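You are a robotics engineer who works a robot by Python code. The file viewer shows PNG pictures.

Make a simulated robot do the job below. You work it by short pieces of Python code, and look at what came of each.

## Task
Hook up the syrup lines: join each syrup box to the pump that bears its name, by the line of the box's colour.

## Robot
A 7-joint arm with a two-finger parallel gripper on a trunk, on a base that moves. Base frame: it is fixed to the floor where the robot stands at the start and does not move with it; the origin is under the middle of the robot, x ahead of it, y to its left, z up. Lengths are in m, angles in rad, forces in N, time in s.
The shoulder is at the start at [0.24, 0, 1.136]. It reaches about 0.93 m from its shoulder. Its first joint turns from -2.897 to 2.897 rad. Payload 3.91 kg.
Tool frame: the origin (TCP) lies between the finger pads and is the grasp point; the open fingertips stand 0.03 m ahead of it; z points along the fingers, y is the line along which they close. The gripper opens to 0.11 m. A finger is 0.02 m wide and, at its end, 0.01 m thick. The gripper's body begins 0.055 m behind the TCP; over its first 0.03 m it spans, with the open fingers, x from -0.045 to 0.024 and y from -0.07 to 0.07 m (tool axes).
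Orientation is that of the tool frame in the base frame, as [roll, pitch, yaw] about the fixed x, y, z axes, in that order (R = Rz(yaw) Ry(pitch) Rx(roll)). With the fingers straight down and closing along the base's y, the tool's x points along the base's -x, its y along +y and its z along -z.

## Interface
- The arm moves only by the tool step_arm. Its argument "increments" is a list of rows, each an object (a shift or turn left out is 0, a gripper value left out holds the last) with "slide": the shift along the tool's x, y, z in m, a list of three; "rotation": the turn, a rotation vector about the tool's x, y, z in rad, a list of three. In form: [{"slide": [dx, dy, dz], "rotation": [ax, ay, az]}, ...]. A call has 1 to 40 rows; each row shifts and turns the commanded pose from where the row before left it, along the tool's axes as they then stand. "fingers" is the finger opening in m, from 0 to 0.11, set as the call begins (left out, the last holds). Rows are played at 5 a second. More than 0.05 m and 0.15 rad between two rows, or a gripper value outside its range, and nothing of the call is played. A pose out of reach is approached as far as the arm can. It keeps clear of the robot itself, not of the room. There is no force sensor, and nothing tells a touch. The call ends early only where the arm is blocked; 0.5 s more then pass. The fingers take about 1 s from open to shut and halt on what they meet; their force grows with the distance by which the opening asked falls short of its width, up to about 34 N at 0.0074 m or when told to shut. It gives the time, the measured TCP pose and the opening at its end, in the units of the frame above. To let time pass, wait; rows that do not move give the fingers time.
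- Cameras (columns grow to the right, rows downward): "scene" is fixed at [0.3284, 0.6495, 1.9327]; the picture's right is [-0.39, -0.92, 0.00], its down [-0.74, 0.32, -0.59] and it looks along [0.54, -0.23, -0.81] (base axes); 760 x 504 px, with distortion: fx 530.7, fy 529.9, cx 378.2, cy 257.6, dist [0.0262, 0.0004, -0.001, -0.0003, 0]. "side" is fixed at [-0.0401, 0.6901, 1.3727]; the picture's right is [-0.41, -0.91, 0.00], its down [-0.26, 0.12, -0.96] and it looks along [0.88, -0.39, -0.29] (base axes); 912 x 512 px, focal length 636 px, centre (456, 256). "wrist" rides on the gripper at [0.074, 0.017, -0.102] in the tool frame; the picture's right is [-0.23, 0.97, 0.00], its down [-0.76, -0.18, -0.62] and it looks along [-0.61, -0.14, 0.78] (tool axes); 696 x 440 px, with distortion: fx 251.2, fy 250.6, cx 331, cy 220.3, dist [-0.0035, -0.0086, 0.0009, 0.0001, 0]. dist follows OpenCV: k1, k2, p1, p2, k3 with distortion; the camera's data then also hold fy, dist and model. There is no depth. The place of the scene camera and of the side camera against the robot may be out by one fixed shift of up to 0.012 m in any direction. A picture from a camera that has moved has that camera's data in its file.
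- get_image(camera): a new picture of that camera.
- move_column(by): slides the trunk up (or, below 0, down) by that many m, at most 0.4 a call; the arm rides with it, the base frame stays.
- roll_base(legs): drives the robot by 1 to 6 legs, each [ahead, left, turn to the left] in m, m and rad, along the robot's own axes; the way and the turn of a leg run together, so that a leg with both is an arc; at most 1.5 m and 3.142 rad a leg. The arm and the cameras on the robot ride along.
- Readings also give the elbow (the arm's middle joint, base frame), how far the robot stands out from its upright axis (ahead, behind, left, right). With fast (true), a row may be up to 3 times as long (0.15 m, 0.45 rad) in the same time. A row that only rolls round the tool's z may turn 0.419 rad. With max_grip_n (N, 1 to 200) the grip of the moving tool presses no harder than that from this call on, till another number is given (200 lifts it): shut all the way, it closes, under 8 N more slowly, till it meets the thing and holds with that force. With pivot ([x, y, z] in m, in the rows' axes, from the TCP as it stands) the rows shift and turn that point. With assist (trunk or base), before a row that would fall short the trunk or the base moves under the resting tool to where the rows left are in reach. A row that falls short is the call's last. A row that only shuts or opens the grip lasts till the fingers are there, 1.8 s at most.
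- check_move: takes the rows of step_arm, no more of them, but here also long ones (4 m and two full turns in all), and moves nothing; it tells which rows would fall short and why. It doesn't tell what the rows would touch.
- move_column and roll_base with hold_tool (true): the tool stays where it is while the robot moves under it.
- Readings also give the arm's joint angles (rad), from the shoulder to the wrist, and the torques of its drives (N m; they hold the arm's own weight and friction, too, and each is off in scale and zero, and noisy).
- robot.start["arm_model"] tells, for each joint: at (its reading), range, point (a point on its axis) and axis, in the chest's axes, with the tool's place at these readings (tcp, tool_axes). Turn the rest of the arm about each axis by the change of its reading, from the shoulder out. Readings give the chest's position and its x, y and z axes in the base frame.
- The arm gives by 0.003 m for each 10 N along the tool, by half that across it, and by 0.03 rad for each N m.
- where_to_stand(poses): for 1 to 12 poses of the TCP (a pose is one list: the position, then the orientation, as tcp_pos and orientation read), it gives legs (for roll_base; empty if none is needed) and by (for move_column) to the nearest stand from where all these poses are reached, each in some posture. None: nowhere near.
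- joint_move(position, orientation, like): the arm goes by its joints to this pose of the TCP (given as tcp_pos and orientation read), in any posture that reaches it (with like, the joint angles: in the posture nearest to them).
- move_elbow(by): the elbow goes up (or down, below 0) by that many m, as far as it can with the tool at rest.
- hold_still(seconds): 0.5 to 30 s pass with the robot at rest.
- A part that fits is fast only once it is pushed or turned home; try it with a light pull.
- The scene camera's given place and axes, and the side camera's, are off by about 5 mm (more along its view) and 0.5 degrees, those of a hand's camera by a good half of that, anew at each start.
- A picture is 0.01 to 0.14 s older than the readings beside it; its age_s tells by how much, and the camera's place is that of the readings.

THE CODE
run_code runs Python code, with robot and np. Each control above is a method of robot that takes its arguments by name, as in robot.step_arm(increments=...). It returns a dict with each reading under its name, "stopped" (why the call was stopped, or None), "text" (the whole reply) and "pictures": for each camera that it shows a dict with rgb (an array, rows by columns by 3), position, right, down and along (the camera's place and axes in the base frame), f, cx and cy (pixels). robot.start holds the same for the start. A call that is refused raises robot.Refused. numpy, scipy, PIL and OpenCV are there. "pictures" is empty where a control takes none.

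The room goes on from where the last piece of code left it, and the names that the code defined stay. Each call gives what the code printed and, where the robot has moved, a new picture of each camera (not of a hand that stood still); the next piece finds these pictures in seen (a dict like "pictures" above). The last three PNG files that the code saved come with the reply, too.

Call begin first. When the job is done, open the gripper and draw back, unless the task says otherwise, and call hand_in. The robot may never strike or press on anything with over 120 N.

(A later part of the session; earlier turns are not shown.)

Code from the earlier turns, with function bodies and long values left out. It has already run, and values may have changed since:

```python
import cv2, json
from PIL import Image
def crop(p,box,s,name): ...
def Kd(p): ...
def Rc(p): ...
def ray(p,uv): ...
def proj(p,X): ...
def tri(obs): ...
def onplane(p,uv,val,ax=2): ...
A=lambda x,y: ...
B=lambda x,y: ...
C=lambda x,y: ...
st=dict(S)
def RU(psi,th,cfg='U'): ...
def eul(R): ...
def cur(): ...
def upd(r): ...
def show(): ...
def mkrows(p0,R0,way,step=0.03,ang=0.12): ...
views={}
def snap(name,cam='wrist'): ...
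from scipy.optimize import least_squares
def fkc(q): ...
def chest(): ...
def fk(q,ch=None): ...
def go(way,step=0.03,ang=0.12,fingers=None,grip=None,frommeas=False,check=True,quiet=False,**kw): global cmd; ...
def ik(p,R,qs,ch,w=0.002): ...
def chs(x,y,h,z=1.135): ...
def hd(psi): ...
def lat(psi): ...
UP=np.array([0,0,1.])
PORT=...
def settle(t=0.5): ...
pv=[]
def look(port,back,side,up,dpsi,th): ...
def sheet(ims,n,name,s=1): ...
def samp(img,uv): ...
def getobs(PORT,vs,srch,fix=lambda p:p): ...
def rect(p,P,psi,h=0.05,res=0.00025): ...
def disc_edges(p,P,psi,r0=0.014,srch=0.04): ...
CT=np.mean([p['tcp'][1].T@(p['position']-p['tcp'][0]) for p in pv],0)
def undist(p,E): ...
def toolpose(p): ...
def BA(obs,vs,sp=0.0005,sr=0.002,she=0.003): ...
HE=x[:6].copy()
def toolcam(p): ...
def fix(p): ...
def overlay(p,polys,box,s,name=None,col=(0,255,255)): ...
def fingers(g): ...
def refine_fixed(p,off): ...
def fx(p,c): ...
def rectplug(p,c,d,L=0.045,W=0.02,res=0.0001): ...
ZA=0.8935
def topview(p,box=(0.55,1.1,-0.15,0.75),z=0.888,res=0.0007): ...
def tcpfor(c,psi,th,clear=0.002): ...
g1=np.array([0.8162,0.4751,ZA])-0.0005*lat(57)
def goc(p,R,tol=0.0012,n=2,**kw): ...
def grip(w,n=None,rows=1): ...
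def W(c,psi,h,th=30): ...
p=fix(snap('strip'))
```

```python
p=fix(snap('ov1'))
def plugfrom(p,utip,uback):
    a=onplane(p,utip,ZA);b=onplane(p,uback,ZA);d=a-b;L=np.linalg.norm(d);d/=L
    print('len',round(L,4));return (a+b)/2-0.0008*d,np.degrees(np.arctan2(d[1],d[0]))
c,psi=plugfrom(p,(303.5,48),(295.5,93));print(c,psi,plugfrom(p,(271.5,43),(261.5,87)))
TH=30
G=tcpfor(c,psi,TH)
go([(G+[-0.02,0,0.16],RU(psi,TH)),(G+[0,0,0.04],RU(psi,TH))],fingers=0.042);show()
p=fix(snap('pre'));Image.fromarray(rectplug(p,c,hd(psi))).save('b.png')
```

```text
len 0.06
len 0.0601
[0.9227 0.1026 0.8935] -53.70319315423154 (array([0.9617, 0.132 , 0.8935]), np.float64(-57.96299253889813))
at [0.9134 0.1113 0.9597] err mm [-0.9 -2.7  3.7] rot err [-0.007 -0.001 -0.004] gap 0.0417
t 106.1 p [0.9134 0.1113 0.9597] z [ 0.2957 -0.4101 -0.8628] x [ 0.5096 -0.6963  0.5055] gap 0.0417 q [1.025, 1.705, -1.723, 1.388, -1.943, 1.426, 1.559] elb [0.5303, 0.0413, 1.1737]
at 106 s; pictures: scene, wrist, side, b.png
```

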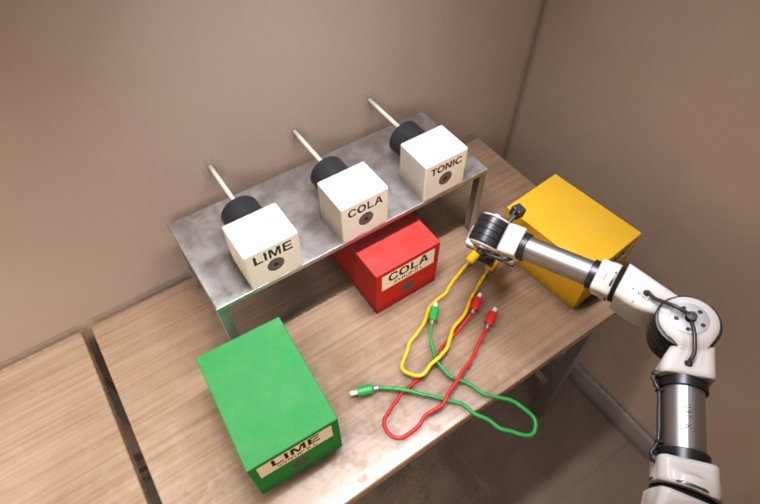

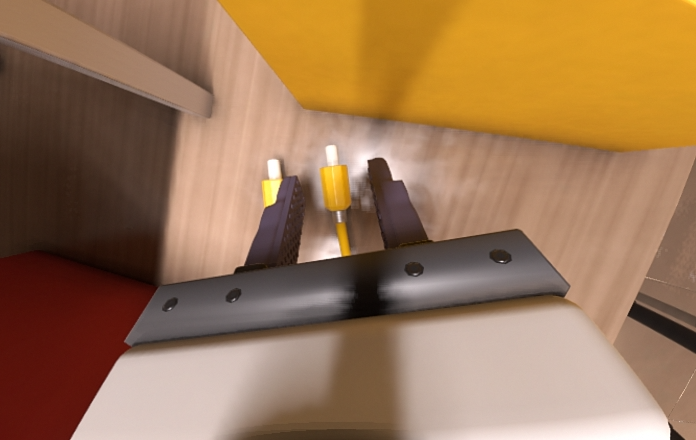

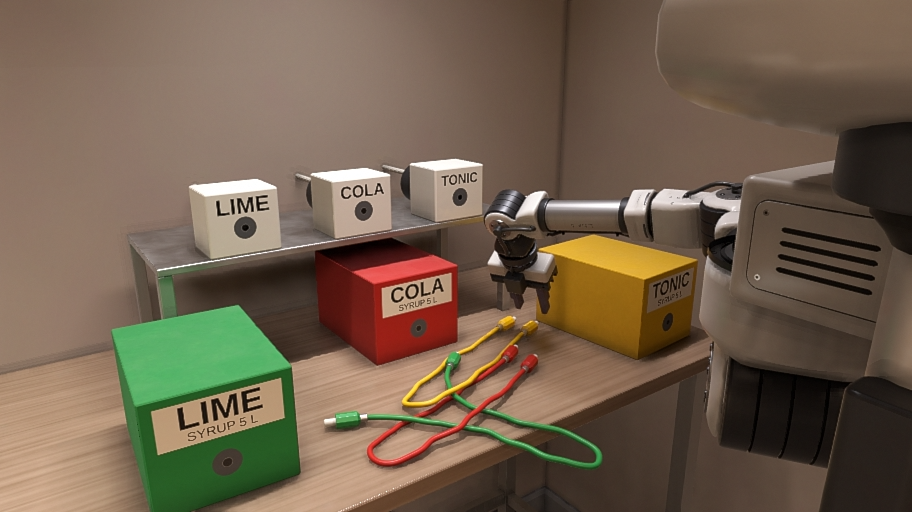

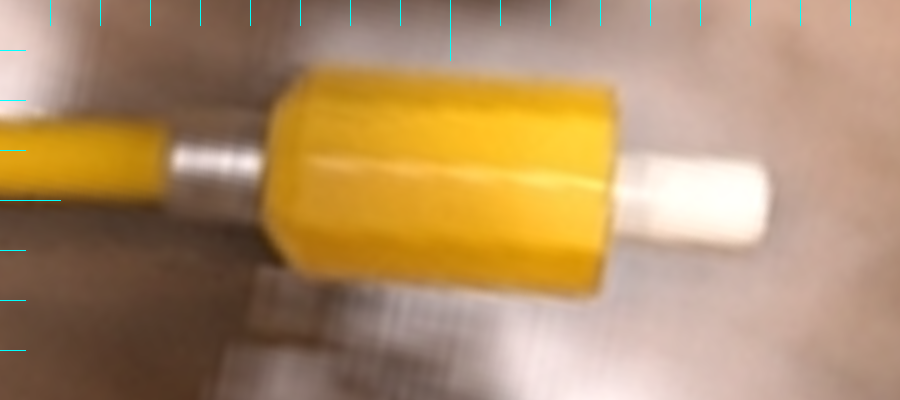

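```python
c=c+0.0017*lat(psi)+0.0007*hd(psi);psi-=4.0
G=tcpfor(c,psi,TH)
def descend_and_grip(G,c,psi,TH,tag,n=200,close=True):
    goc(G+[0,0,0.012],RU(psi,TH),step=0.015)
    goc(G+[0,0,0.0],RU(psi,TH),step=0.005)
    p=fix(snap(tag+'low'));i1=rectplug(p,c,hd(psi))
    if not close: Image.fromarray(i1).save('a.png');return
    grip(0.0,25,rows=6);grip(0.0,n,rows=2)
    p=fix(snap(tag+'grip'));i2=rectplug(p,c,hd(psi));sheet([i1,i2],2,'a.png')
descend_and_grip(G,c,psi,TH,'y2')
```

```text
goc [0.9161 0.1157 0.93  ] [-0.8  0.7  2. ] off [-0.5  2.2 -0.5] [-0.002  0.    -0.007]
goc [0.916 0.113 0.916] [-0.9 -2.   0. ] off [-0.7  1.4 -0.6] [-0.002  0.    -0.007]
gap 0.0207 [0.9161, 0.113, 0.916]
gap 0.0206 [0.9161, 0.113, 0.916]
at 113 s; pictures: scene, wrist, side, a.png
```

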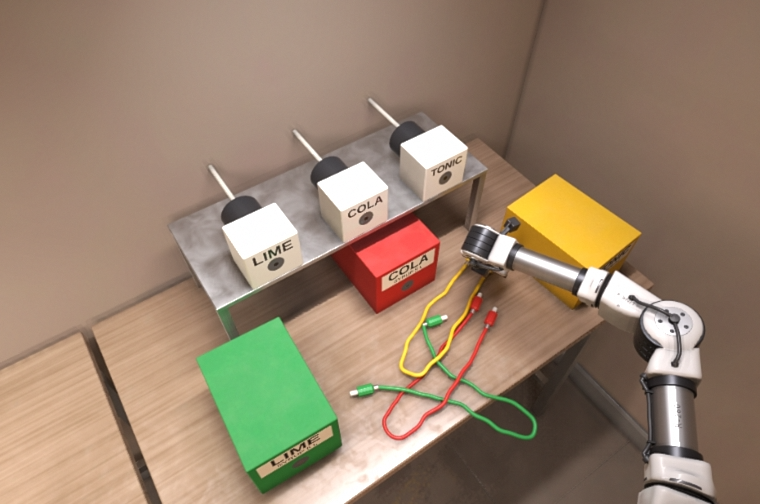

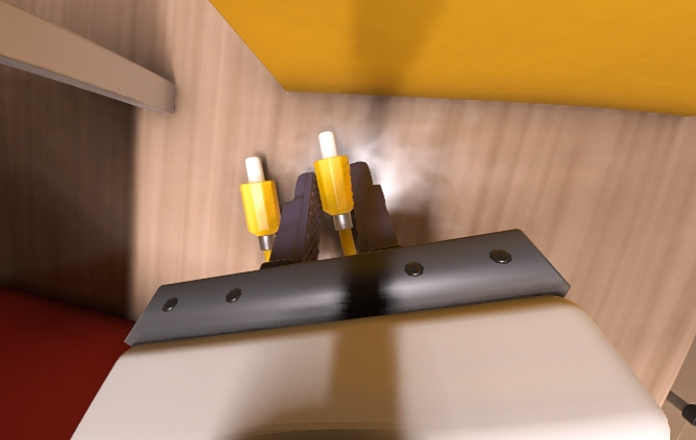

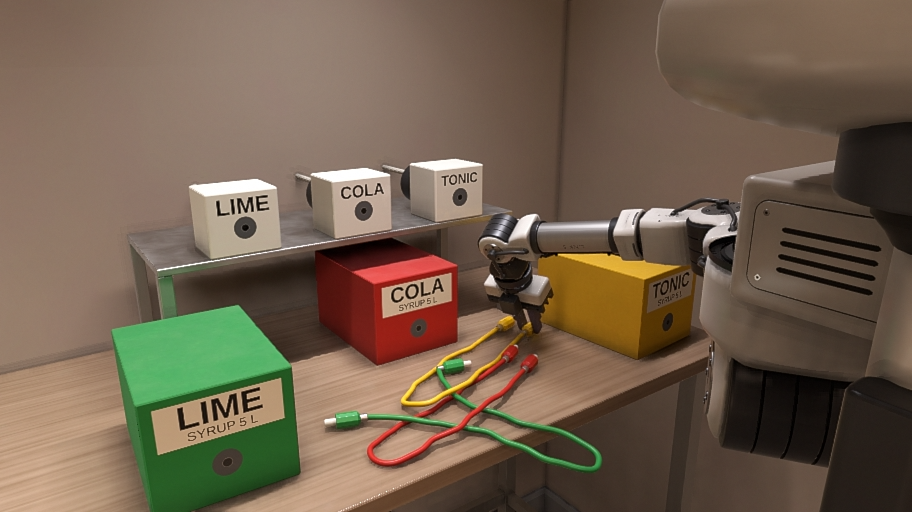

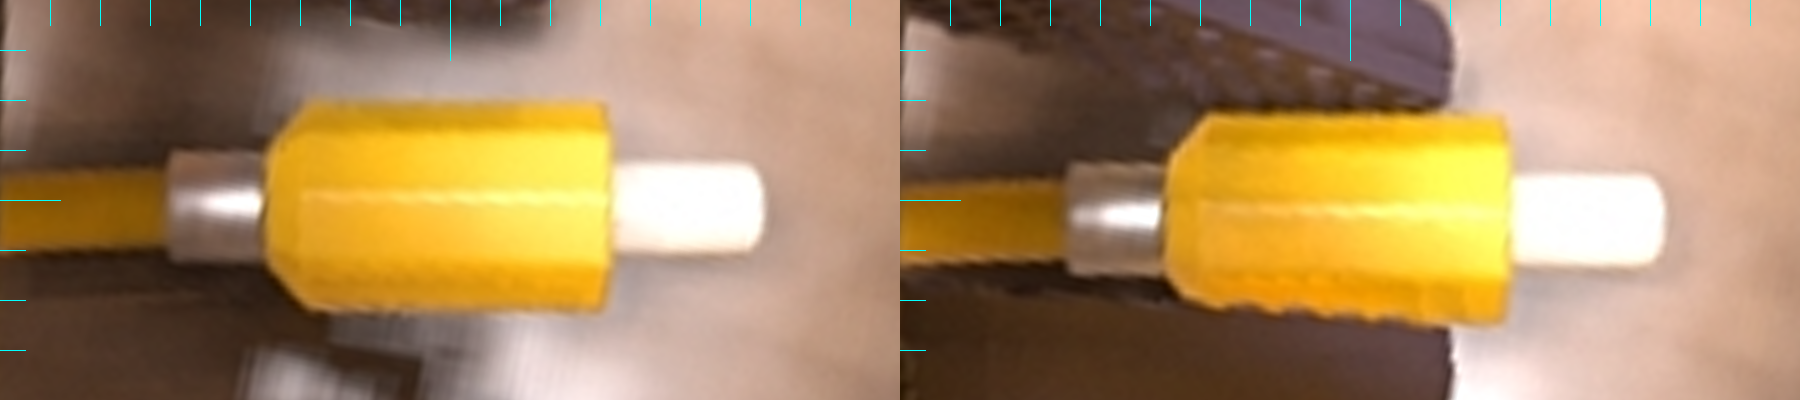

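```python
def sethand(tag,c,psi,da=0,dl=0,dpsi=0):
    global CH,DH
    t,R=toolpose(views[tag]);CH=R.T@(c+da*hd(psi)+dl*lat(psi)-t);DH=R.T@hd(psi+dpsi);print('CH',CH,'DH',DH)
def handimg(p): return rectplug(toolcam(p),CH,DH)
sethand('y2grip',c,psi,0.0006,-0.002)
h0=handimg(views['y2grip'])
go([(G+[-0.005,0.01,0.06],RU(psi,TH)),([0.86,0.17,1.10],RU(-55,TH)),([0.80,0.20,1.22],RU(-45,TH))],step=0.015);show()
sheet([h0,handimg(snap('t'))],2,'a.png')
```

```text
CH [0.0012 0.0008 0.0267] DH [ 0.8649 -0.0042  0.5019]
at [0.7968 0.1988 1.2218] err mm [-3.2 -1.2  1.8] rot err [-0.001  0.002 -0.003] gap 0.0206
t 118.4 p [0.7968 0.1988 1.2218] z [ 0.3508 -0.3556 -0.8663] x [ 0.6116 -0.6136  0.4995] gap 0.0206 q [1.169, 2.056, -1.286, 1.658, -1.585, 1.773, 1.497] elb [0.4693, 0.0378, 1.3105]
at 119 s; pictures: scene, wrist, side, a.png
```

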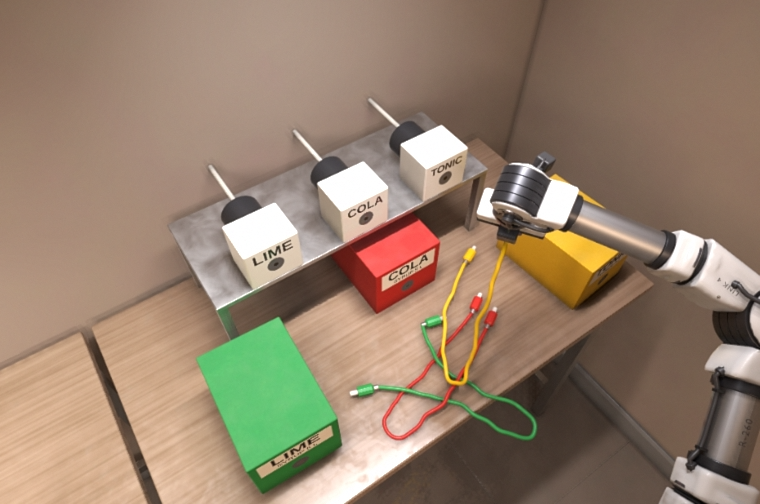

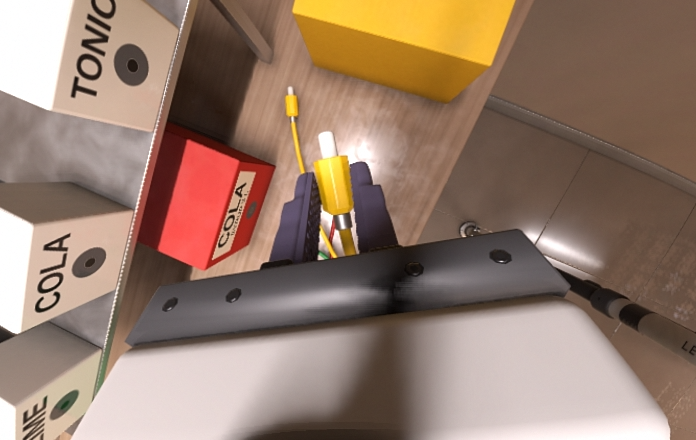

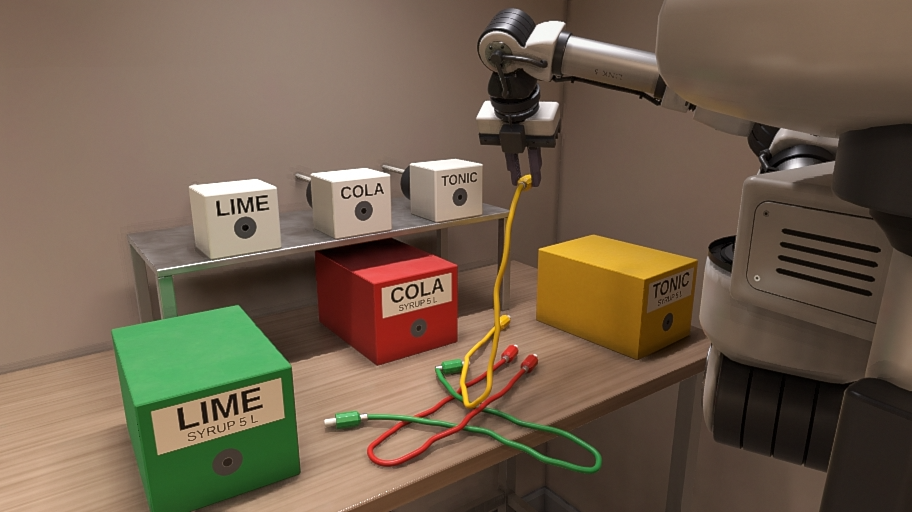

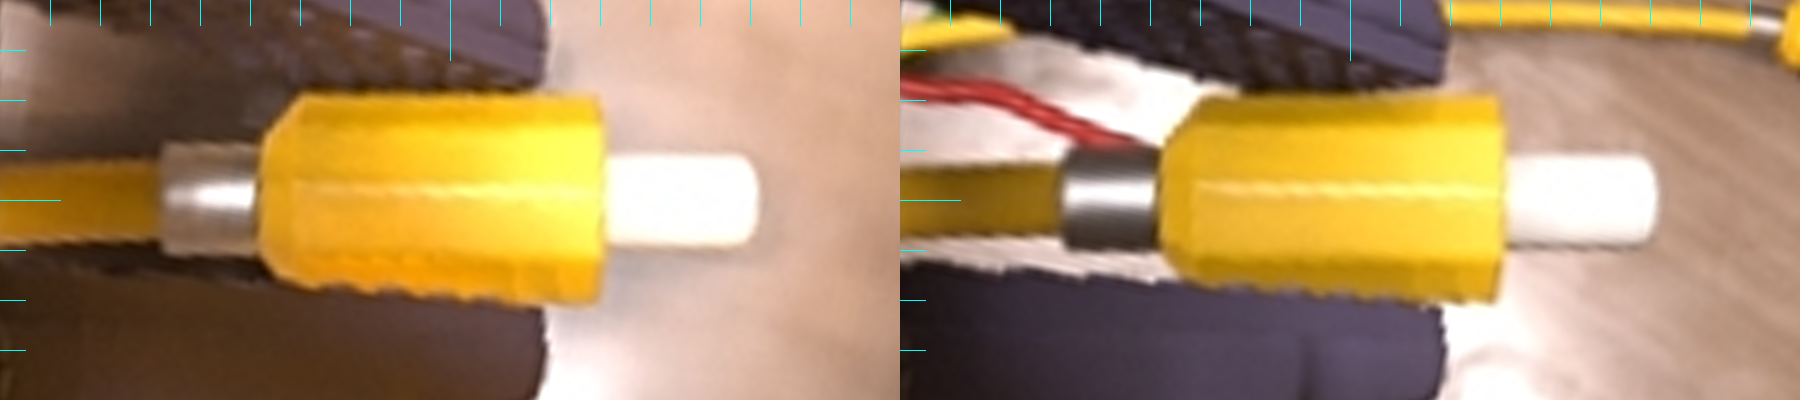

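```python
def plugmodel(c,d):
    d=d/np.linalg.norm(d);a=np.cross(d,[0.1,0.2,1]);a/=np.linalg.norm(a);b=np.cross(d,a);t=np.linspace(0,2*np.pi,25)
    ring=lambda s,r:c+s*d+r*(np.outer(np.cos(t),a)+np.outer(np.sin(t),b))
    return [ring(0.0305,0.0043),ring(0.015,0.0103),ring(-0.015,0.0103),ring(-0.029,0.0052)]
def fing_w(t,R,g): return [t+F@R.T for F in fingers(g)]
def tp():
    return toolpose(snap('t'))
def sideview(cam='side',h=30,s=12,extra=[]):
    t,R=tp();p=fx(robot.get_image(camera=cam)['pictures'][cam],cam);c=t+R@CH;u=np.round(proj(p,c)[0]).astype(int)
    box=(u[0]-h-10,u[1]-h,u[0]+h+10,u[1]+h)
    return [overlay(p,[],box,s),overlay(p,plugmodel(c,R@DH)+fing_w(t,R,st['finger_gap'])+extra,box,s)]
go([([0.76,0.18,1.20],RU(0,TH)),([0.74,0.17,1.18],RU(45,TH))],step=0.015);settle(1)
sheet(sideview(s=11)+sideview('scene',s=11),2,'a.png')
```

```text
at [0.7405 0.1677 1.1799] err mm [ 0.5 -2.3 -0.1] rot err [-0.    -0.001  0.002] gap 0.0206
at 123 s; pictures: scene, wrist, side, a.png
```

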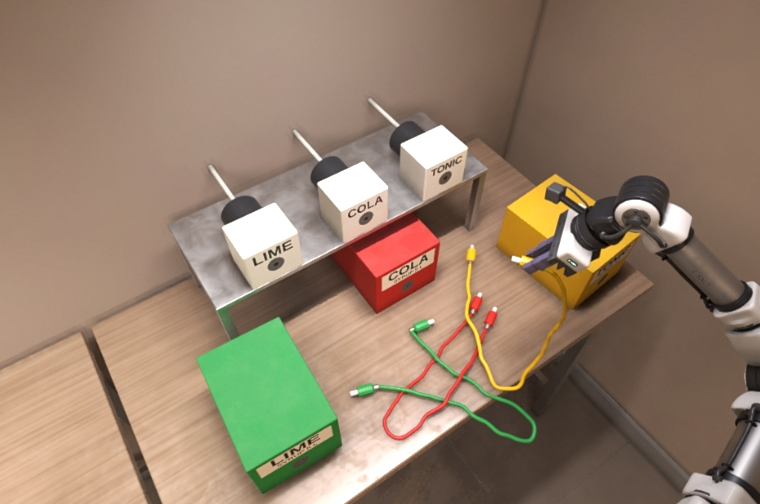

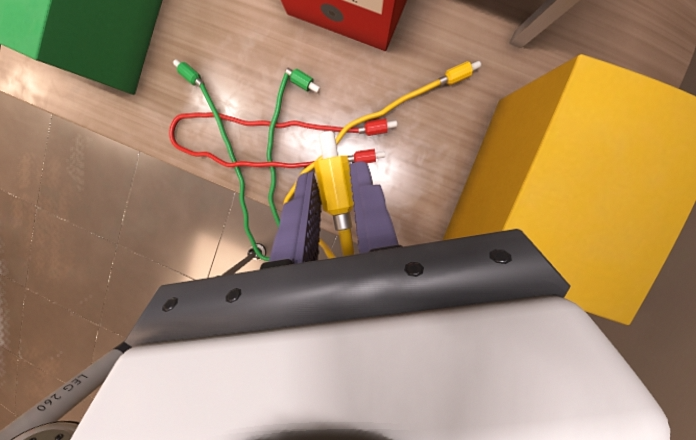

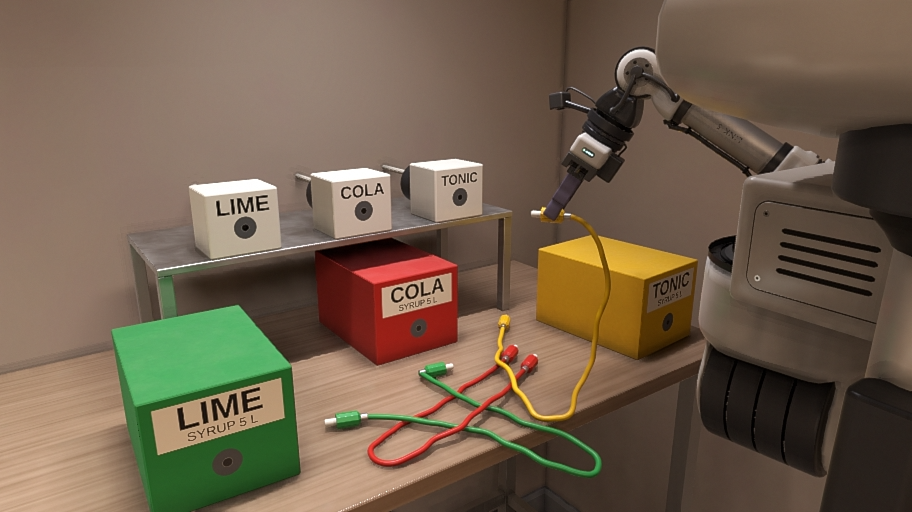

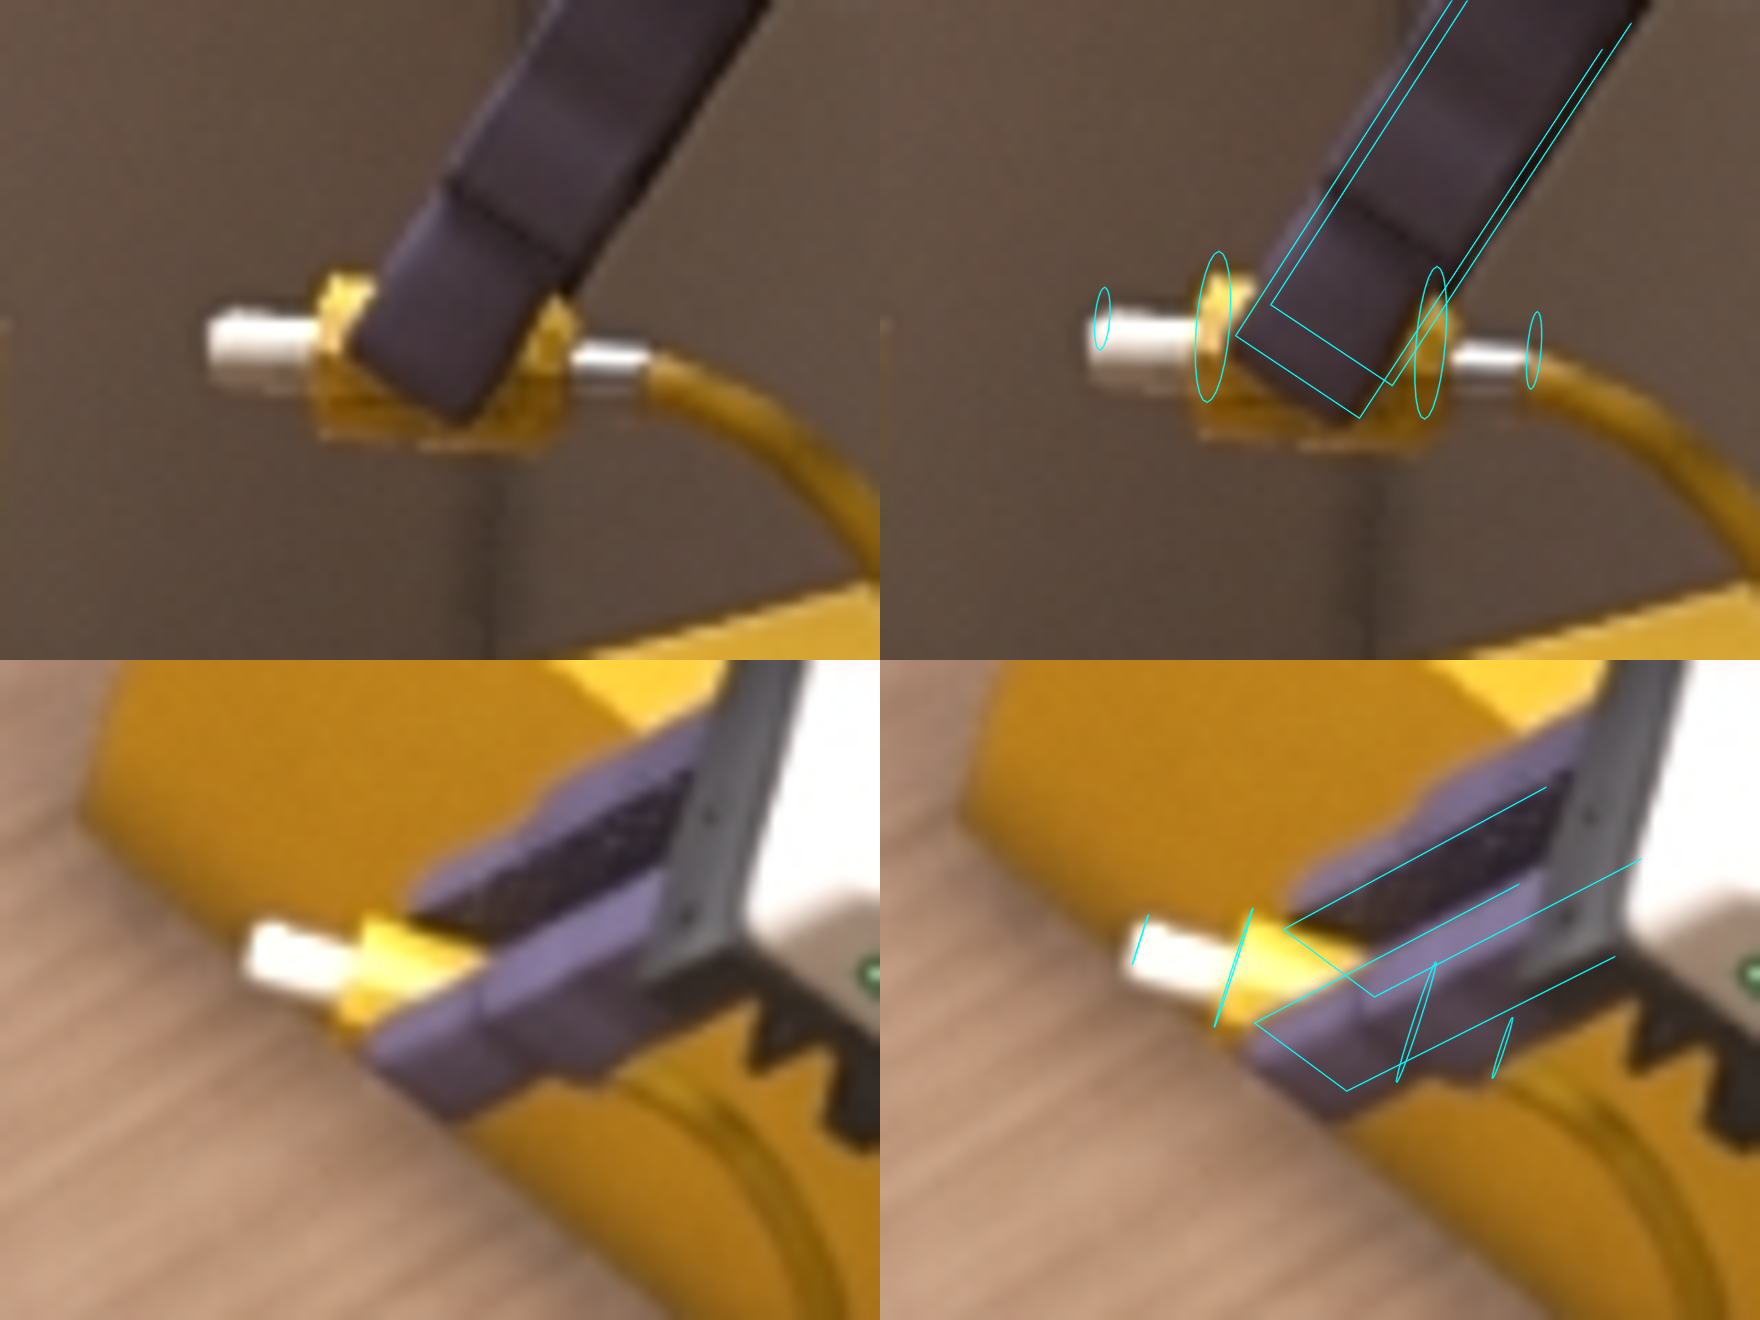

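```python
def rectf(p,P,psi,u0=-0.1,u1=0.1,v0=-0.06,v1=0.02,res=0.0002):
    U,V=np.meshgrid(np.arange(u0,u1,res),np.arange(v1,v0,-res))
    uv=proj(p,P-U.reshape(-1,1)*lat(psi)+V.reshape(-1,1)*UP).astype(np.float32)
    im=cv2.remap(p['rgb'],uv[:,0].reshape(U.shape),uv[:,1].reshape(U.shape),cv2.INTER_CUBIC)
    for t in (0,-0.045,-0.05,-0.055):
        r=int(round((v1-t)/res));im[r,::4]=(0,255,255)
    return im
sheet([rectf(fix(pv[i]),*PORT[k]) for i,k in [(0,'colaB'),(4,'colaB'),(16,'limeB'),(20,'tonicB')]],2,'a.png',0.95)
ims=[]
for z in (0.8935,0.8905):
    cc=onplane(fix(views['g1low']),proj(fix(views['g1low']),g1)[0],z)
    ims.append([rectplug(fix(v),cc,hd(57)) for v in (views['g1low'],pv[2],pv[18] if False else pv[0])])
sheet([ims[j][i] for i in range(3) for j in range(2)],2,'b.png')
```

```text
at 123 s; pictures: a.png, b.png
```

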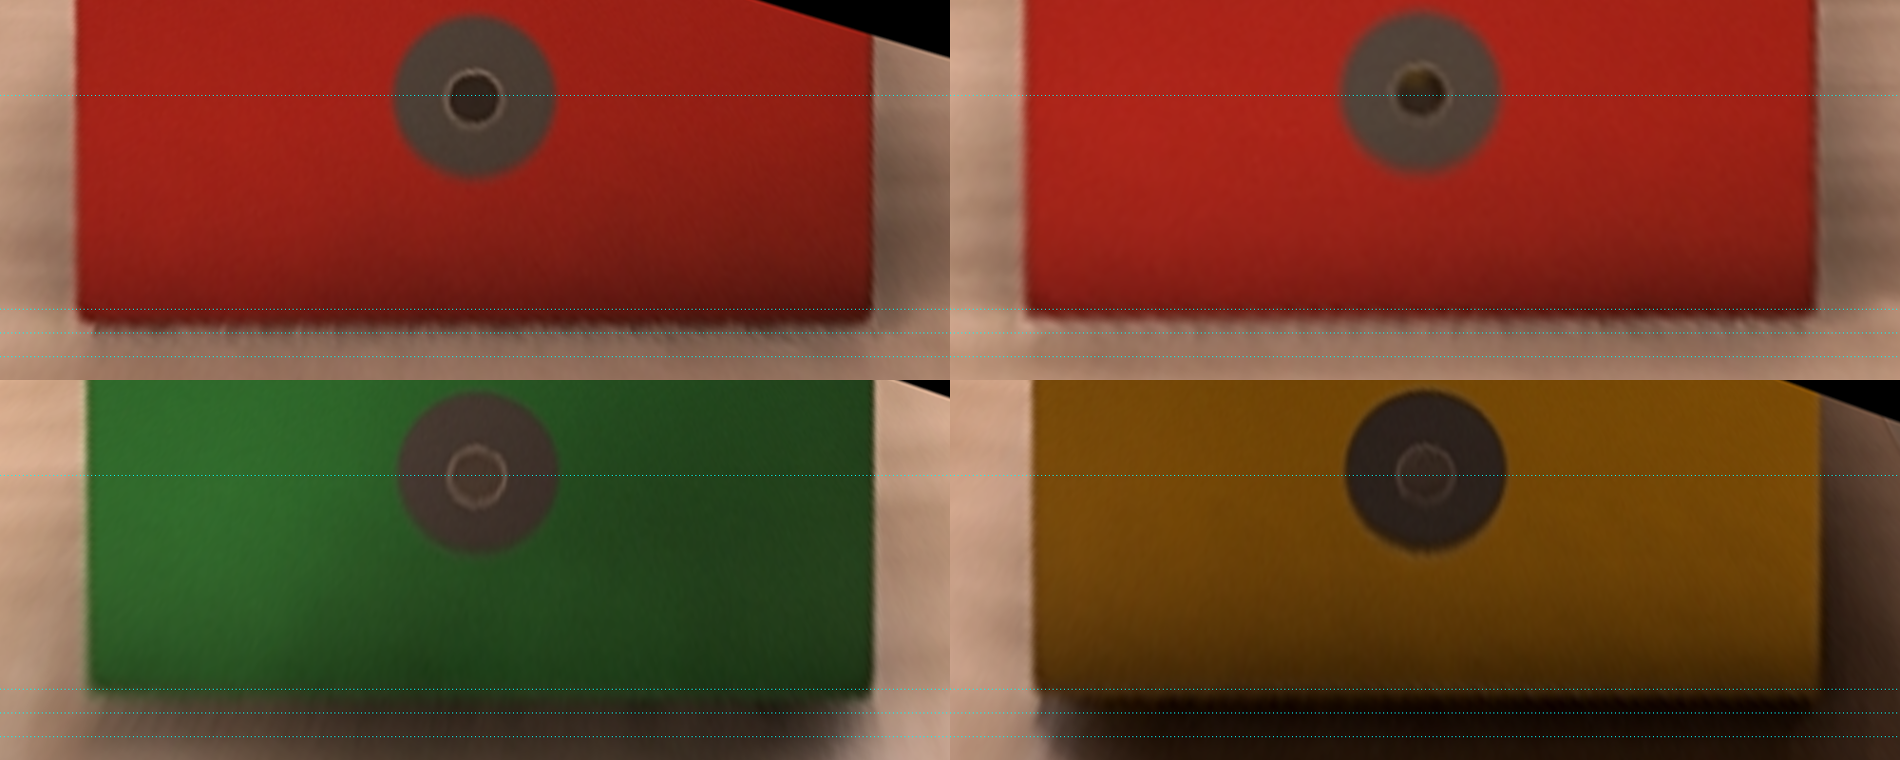

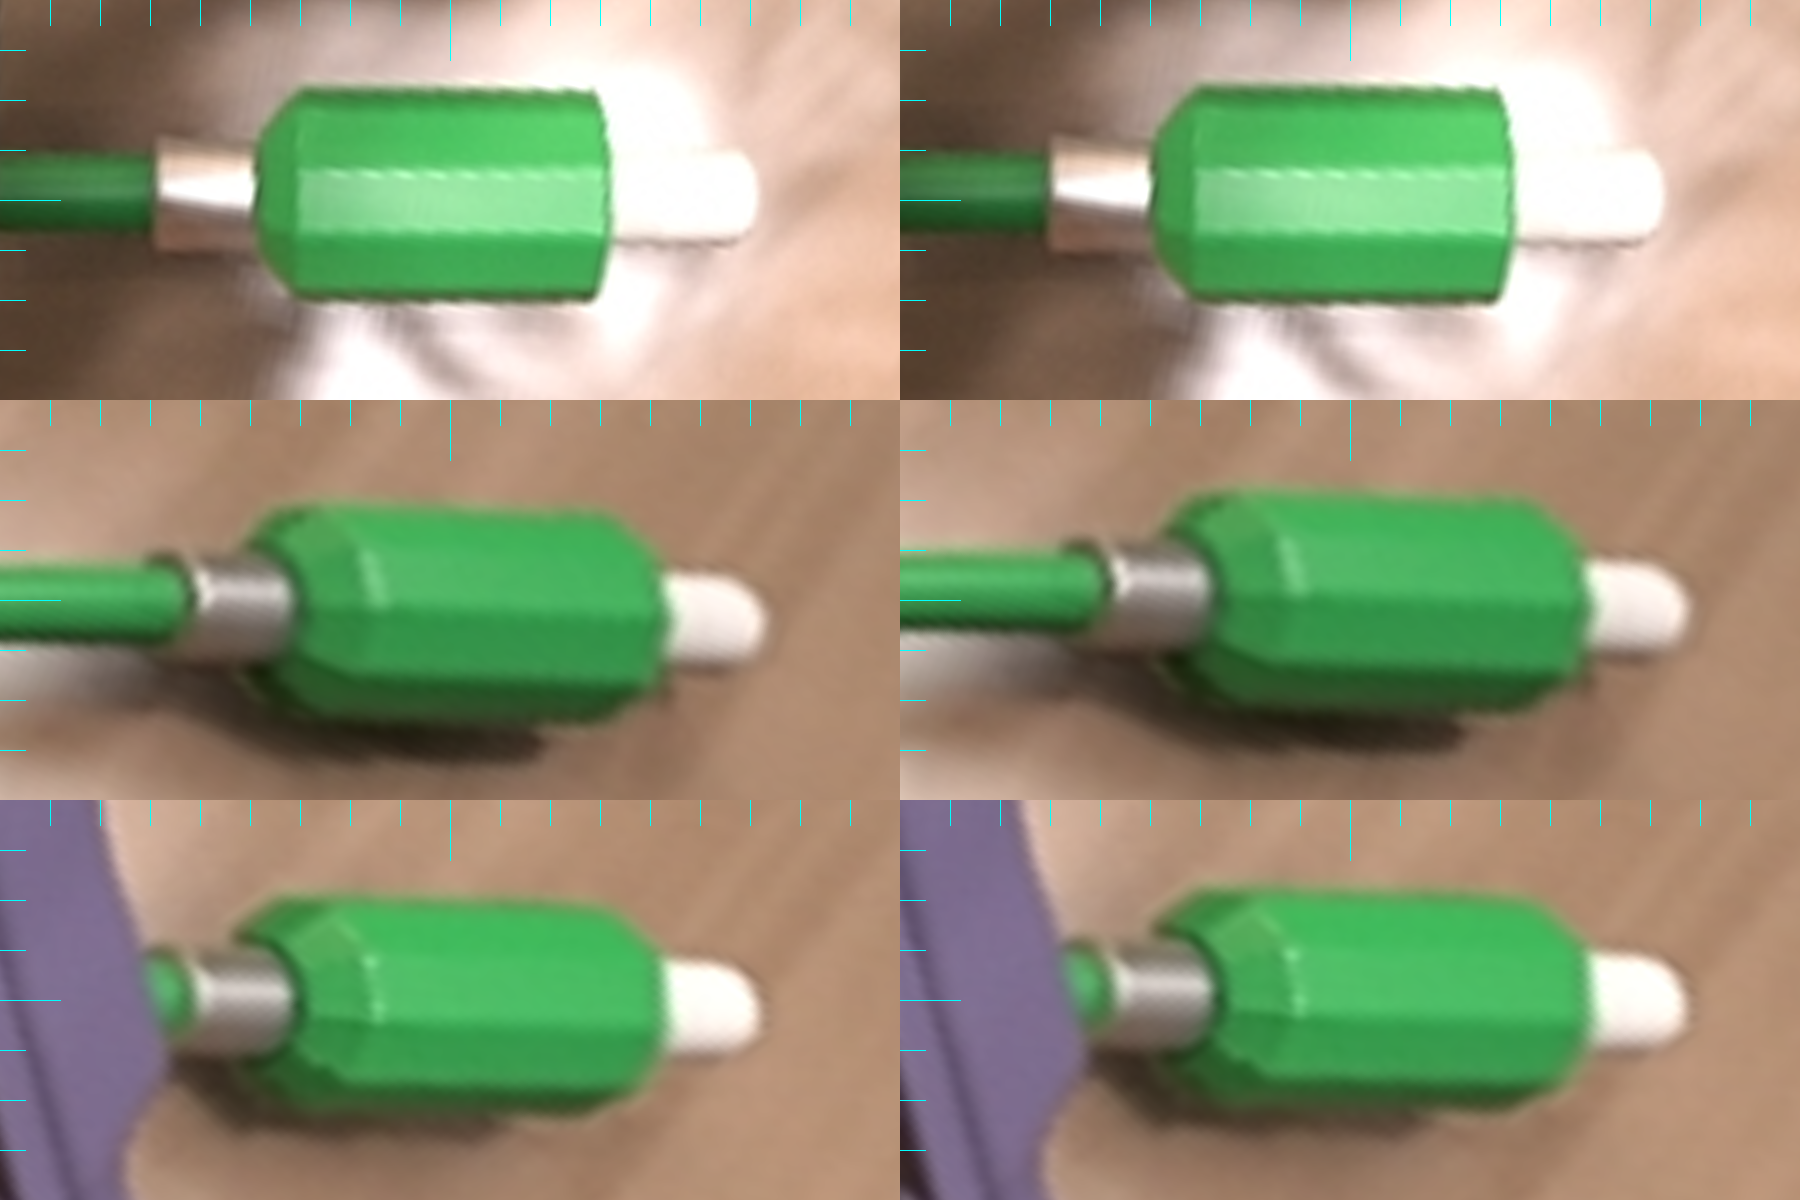

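```python
ZT=0.8823;ZA=0.8925
ct=CT+HE[:3];CH=ct+(CH-ct)*(1+0.0015/0.147);print(CH)
TIP=0.031
def pose_for(P,psi,gap):
    # tool pose that puts the tip 'gap' before point P, plug axis level along psi
    th=np.degrees(np.arctan2(DH[2],DH[0]));R=RU(psi-np.degrees(np.arctan2(-DH[1],np.hypot(DH[0],DH[2]))),th)
    return P-gap*hd(psi)-R@(CH+TIP*DH),R
def portring(k,r=0.017):
    P,psi=PORT[k];t=np.linspace(0,2*np.pi,37);return P+r*(np.outer(np.cos(t),lat(psi))+np.outer(np.sin(t),UP))
P,ps=PORT['tonicP']
t,R=pose_for(P-0.014*hd(ps),45,0)
go([(t-0.06*hd(ps)+[0,0,0.01],R),(t,R)],step=0.015);settle(1)
sheet(sideview(s=11,extra=[portring('tonicP')])+sideview('scene',s=11,extra=[portring('tonicP')]),2,'a.png')
overlay(fix(views['t']),[portring('tonicP')],(270,80,410,240),6,'b.png');
```

```text
[0.0005 0.0006 0.028 ]
at [0.9744 0.1679 1.1623] err mm [-1.3 -2.9  2.9] rot err [-0.004  0.     0.   ] gap 0.0206
at 128 s; pictures: scene, wrist, side, a.png, b.png
```

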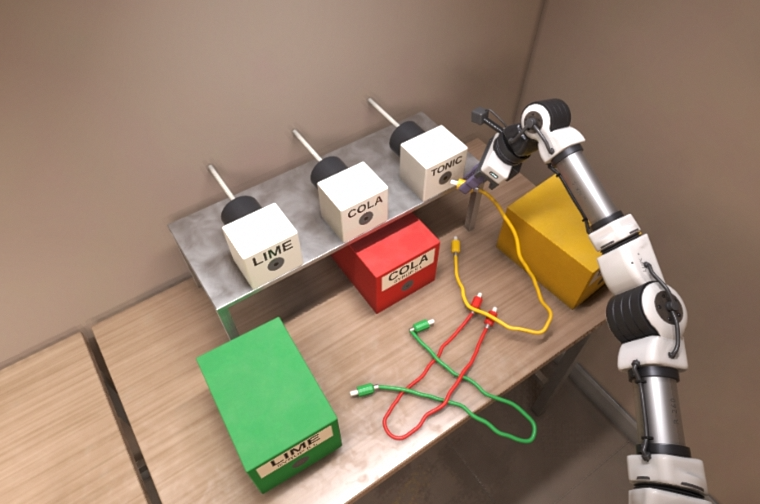

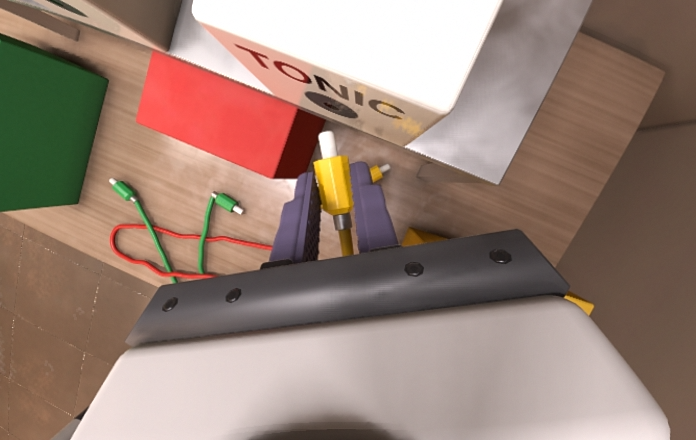

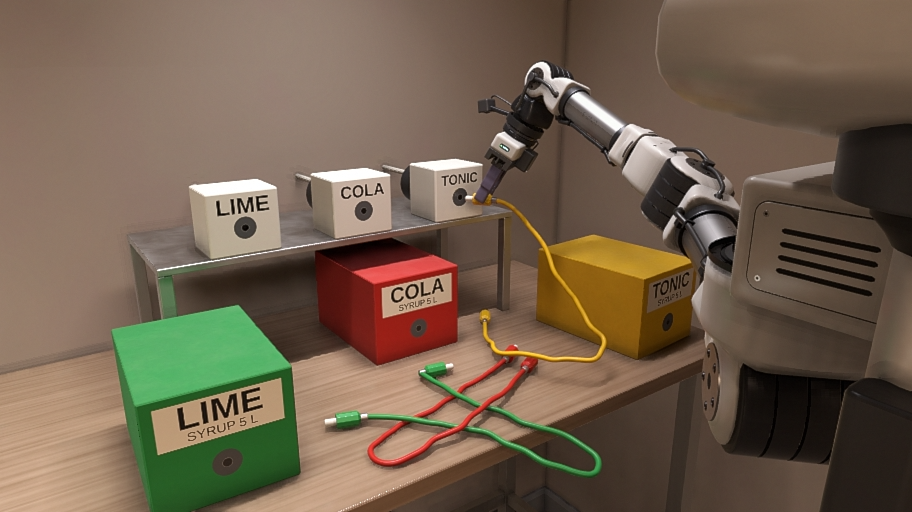

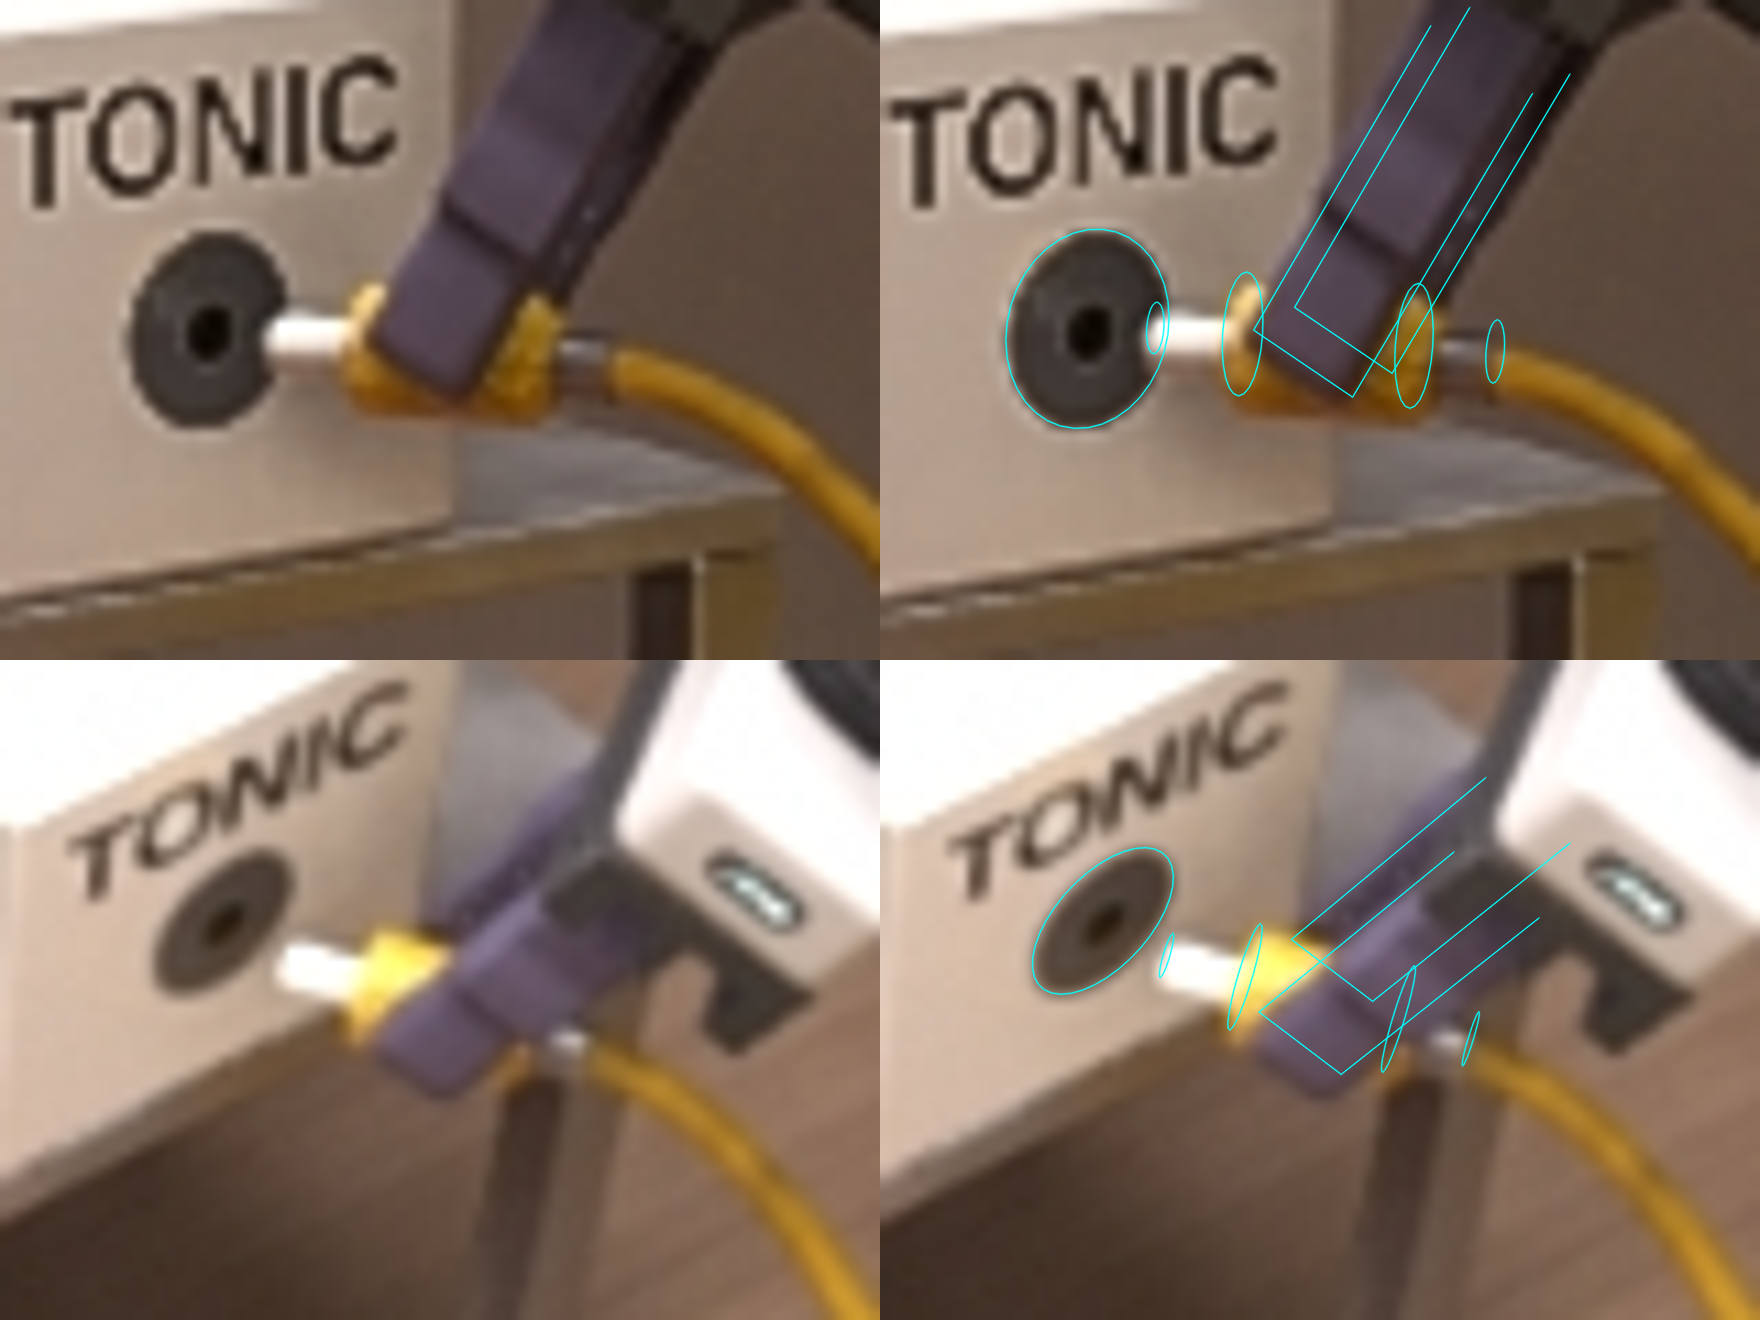

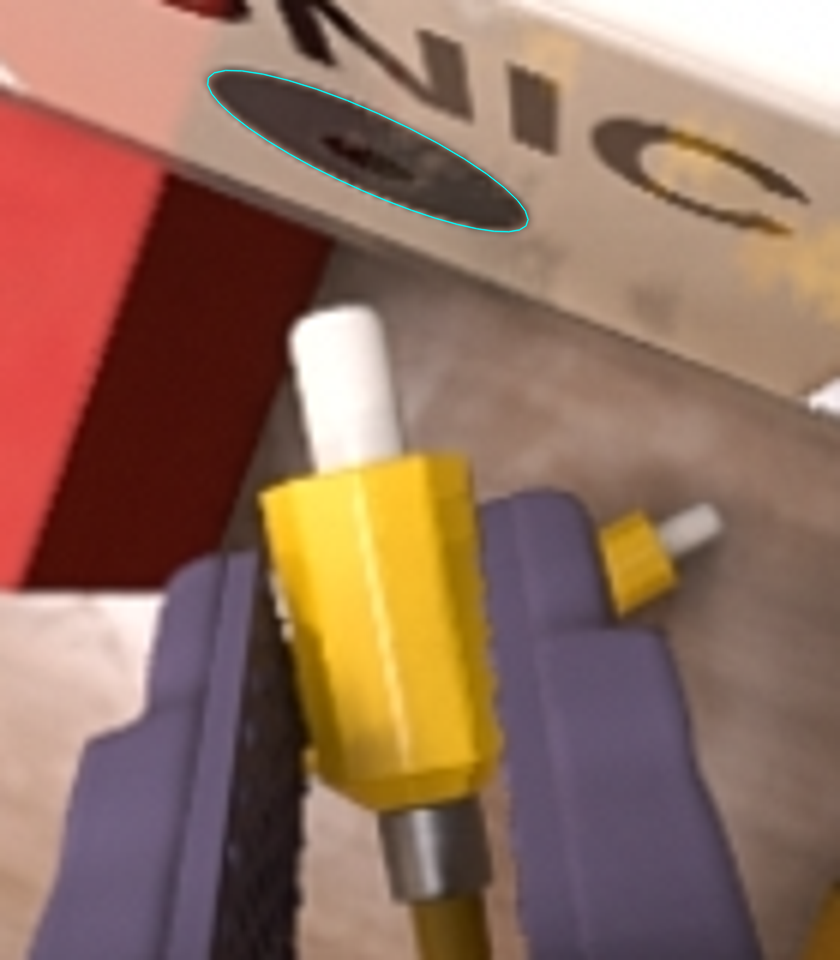

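```python
def shifted(p,d): q=dict(p);q['position']=p['position']+d;return q
def locport(p,k,verbose=True,mask=None,prior=0.002):
    # returns correction d of the hand's position so that the port disc fits the picture (p: fixed wrist picture)
    ring=portring(k)[:-1];t=np.linspace(0,2*np.pi,72,endpoint=False);P,psi=PORT[k]
    ring=P+0.01704*(np.outer(np.cos(t),lat(psi))+np.outer(np.sin(t),UP));d=np.zeros(3)
    for it,hw in enumerate((5,3,2.5,2.5)):
        u=proj(shifted(p,d),ring);tg=np.roll(u,-1,0)-np.roll(u,1,0);n=np.c_[tg[:,1],-tg[:,0]];n/=np.linalg.norm(n,axis=1)[:,None]
        n*=np.sign(np.sum(n*(u-u.mean(0)),1))[:,None];ss=np.linspace(-hw,hw,41);E=[];I=[]
        for i in range(72):
            if mask is not None and mask(u[i]): continue
            s=samp(p['rgb'],u[i]+np.outer(ss,n[i]));a=s[:4].mean(0);dd=s[-4:].mean(0)-a
            if np.linalg.norm(dd)<20 or dd.sum()<0: continue
            tt=(s-a)@dd/(dd@dd);kk=np.sum(np.clip(1-tt,-.2,1.2));E.append(u[i]+n[i]*np.interp(kk-.5,np.arange(41),ss));I.append(i)
        E=np.array(E)
        s=least_squares(lambda x:np.r_[np.sum((proj(shifted(p,x),ring[I])-E)*n[I],1)/0.2,x/prior],d,loss='soft_l1');d=s.x
    if verbose: print('locport',k,'d mm',(d*1000).round(2),'n',len(I),'rms px',(np.sqrt(np.mean(s.fun[:-3]**2))*0.2).round(2))
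    return d
for i,k in [(0,'colaB'),(3,'colaB'),(9,'tonicP'),(20,'tonicB')]: locport(fix(pv[i]),k)
d=locport(fix(views['t']),'tonicP')
t,R=toolpose(views['t']);t=t+d;p=fx(seen['side'],'side')
ims=[]
for dz in (0.001,0.002,0.003):
    c_=t+R@CH-dz*UP;u=np.round(proj(p,t+R@CH)[0]).astype(int)
    ims.append(overlay(p,plugmodel(c_,R@DH)+[portring('tonicP')],(u[0]-32,u[1]-12,u[0]+24,u[1]+12),22))
sheet(ims,1,'a.png')
```

```text
locport colaB d mm [ 0.47 -0.14 -0.21] n 72 rms px 0.03
locport colaB d mm [ 0.56  0.69 -0.39] n 72 rms px 0.03
locport tonicP d mm [-0.19  0.01  0.44] n 72 rms px 0.07
locport tonicB d mm [-0.34 -0.02 -0.37] n 72 rms px 0.04
locport tonicP d mm [-0.36 -0.37  1.52] n 72 rms px 0.14
at 128 s; pictures: a.png
```

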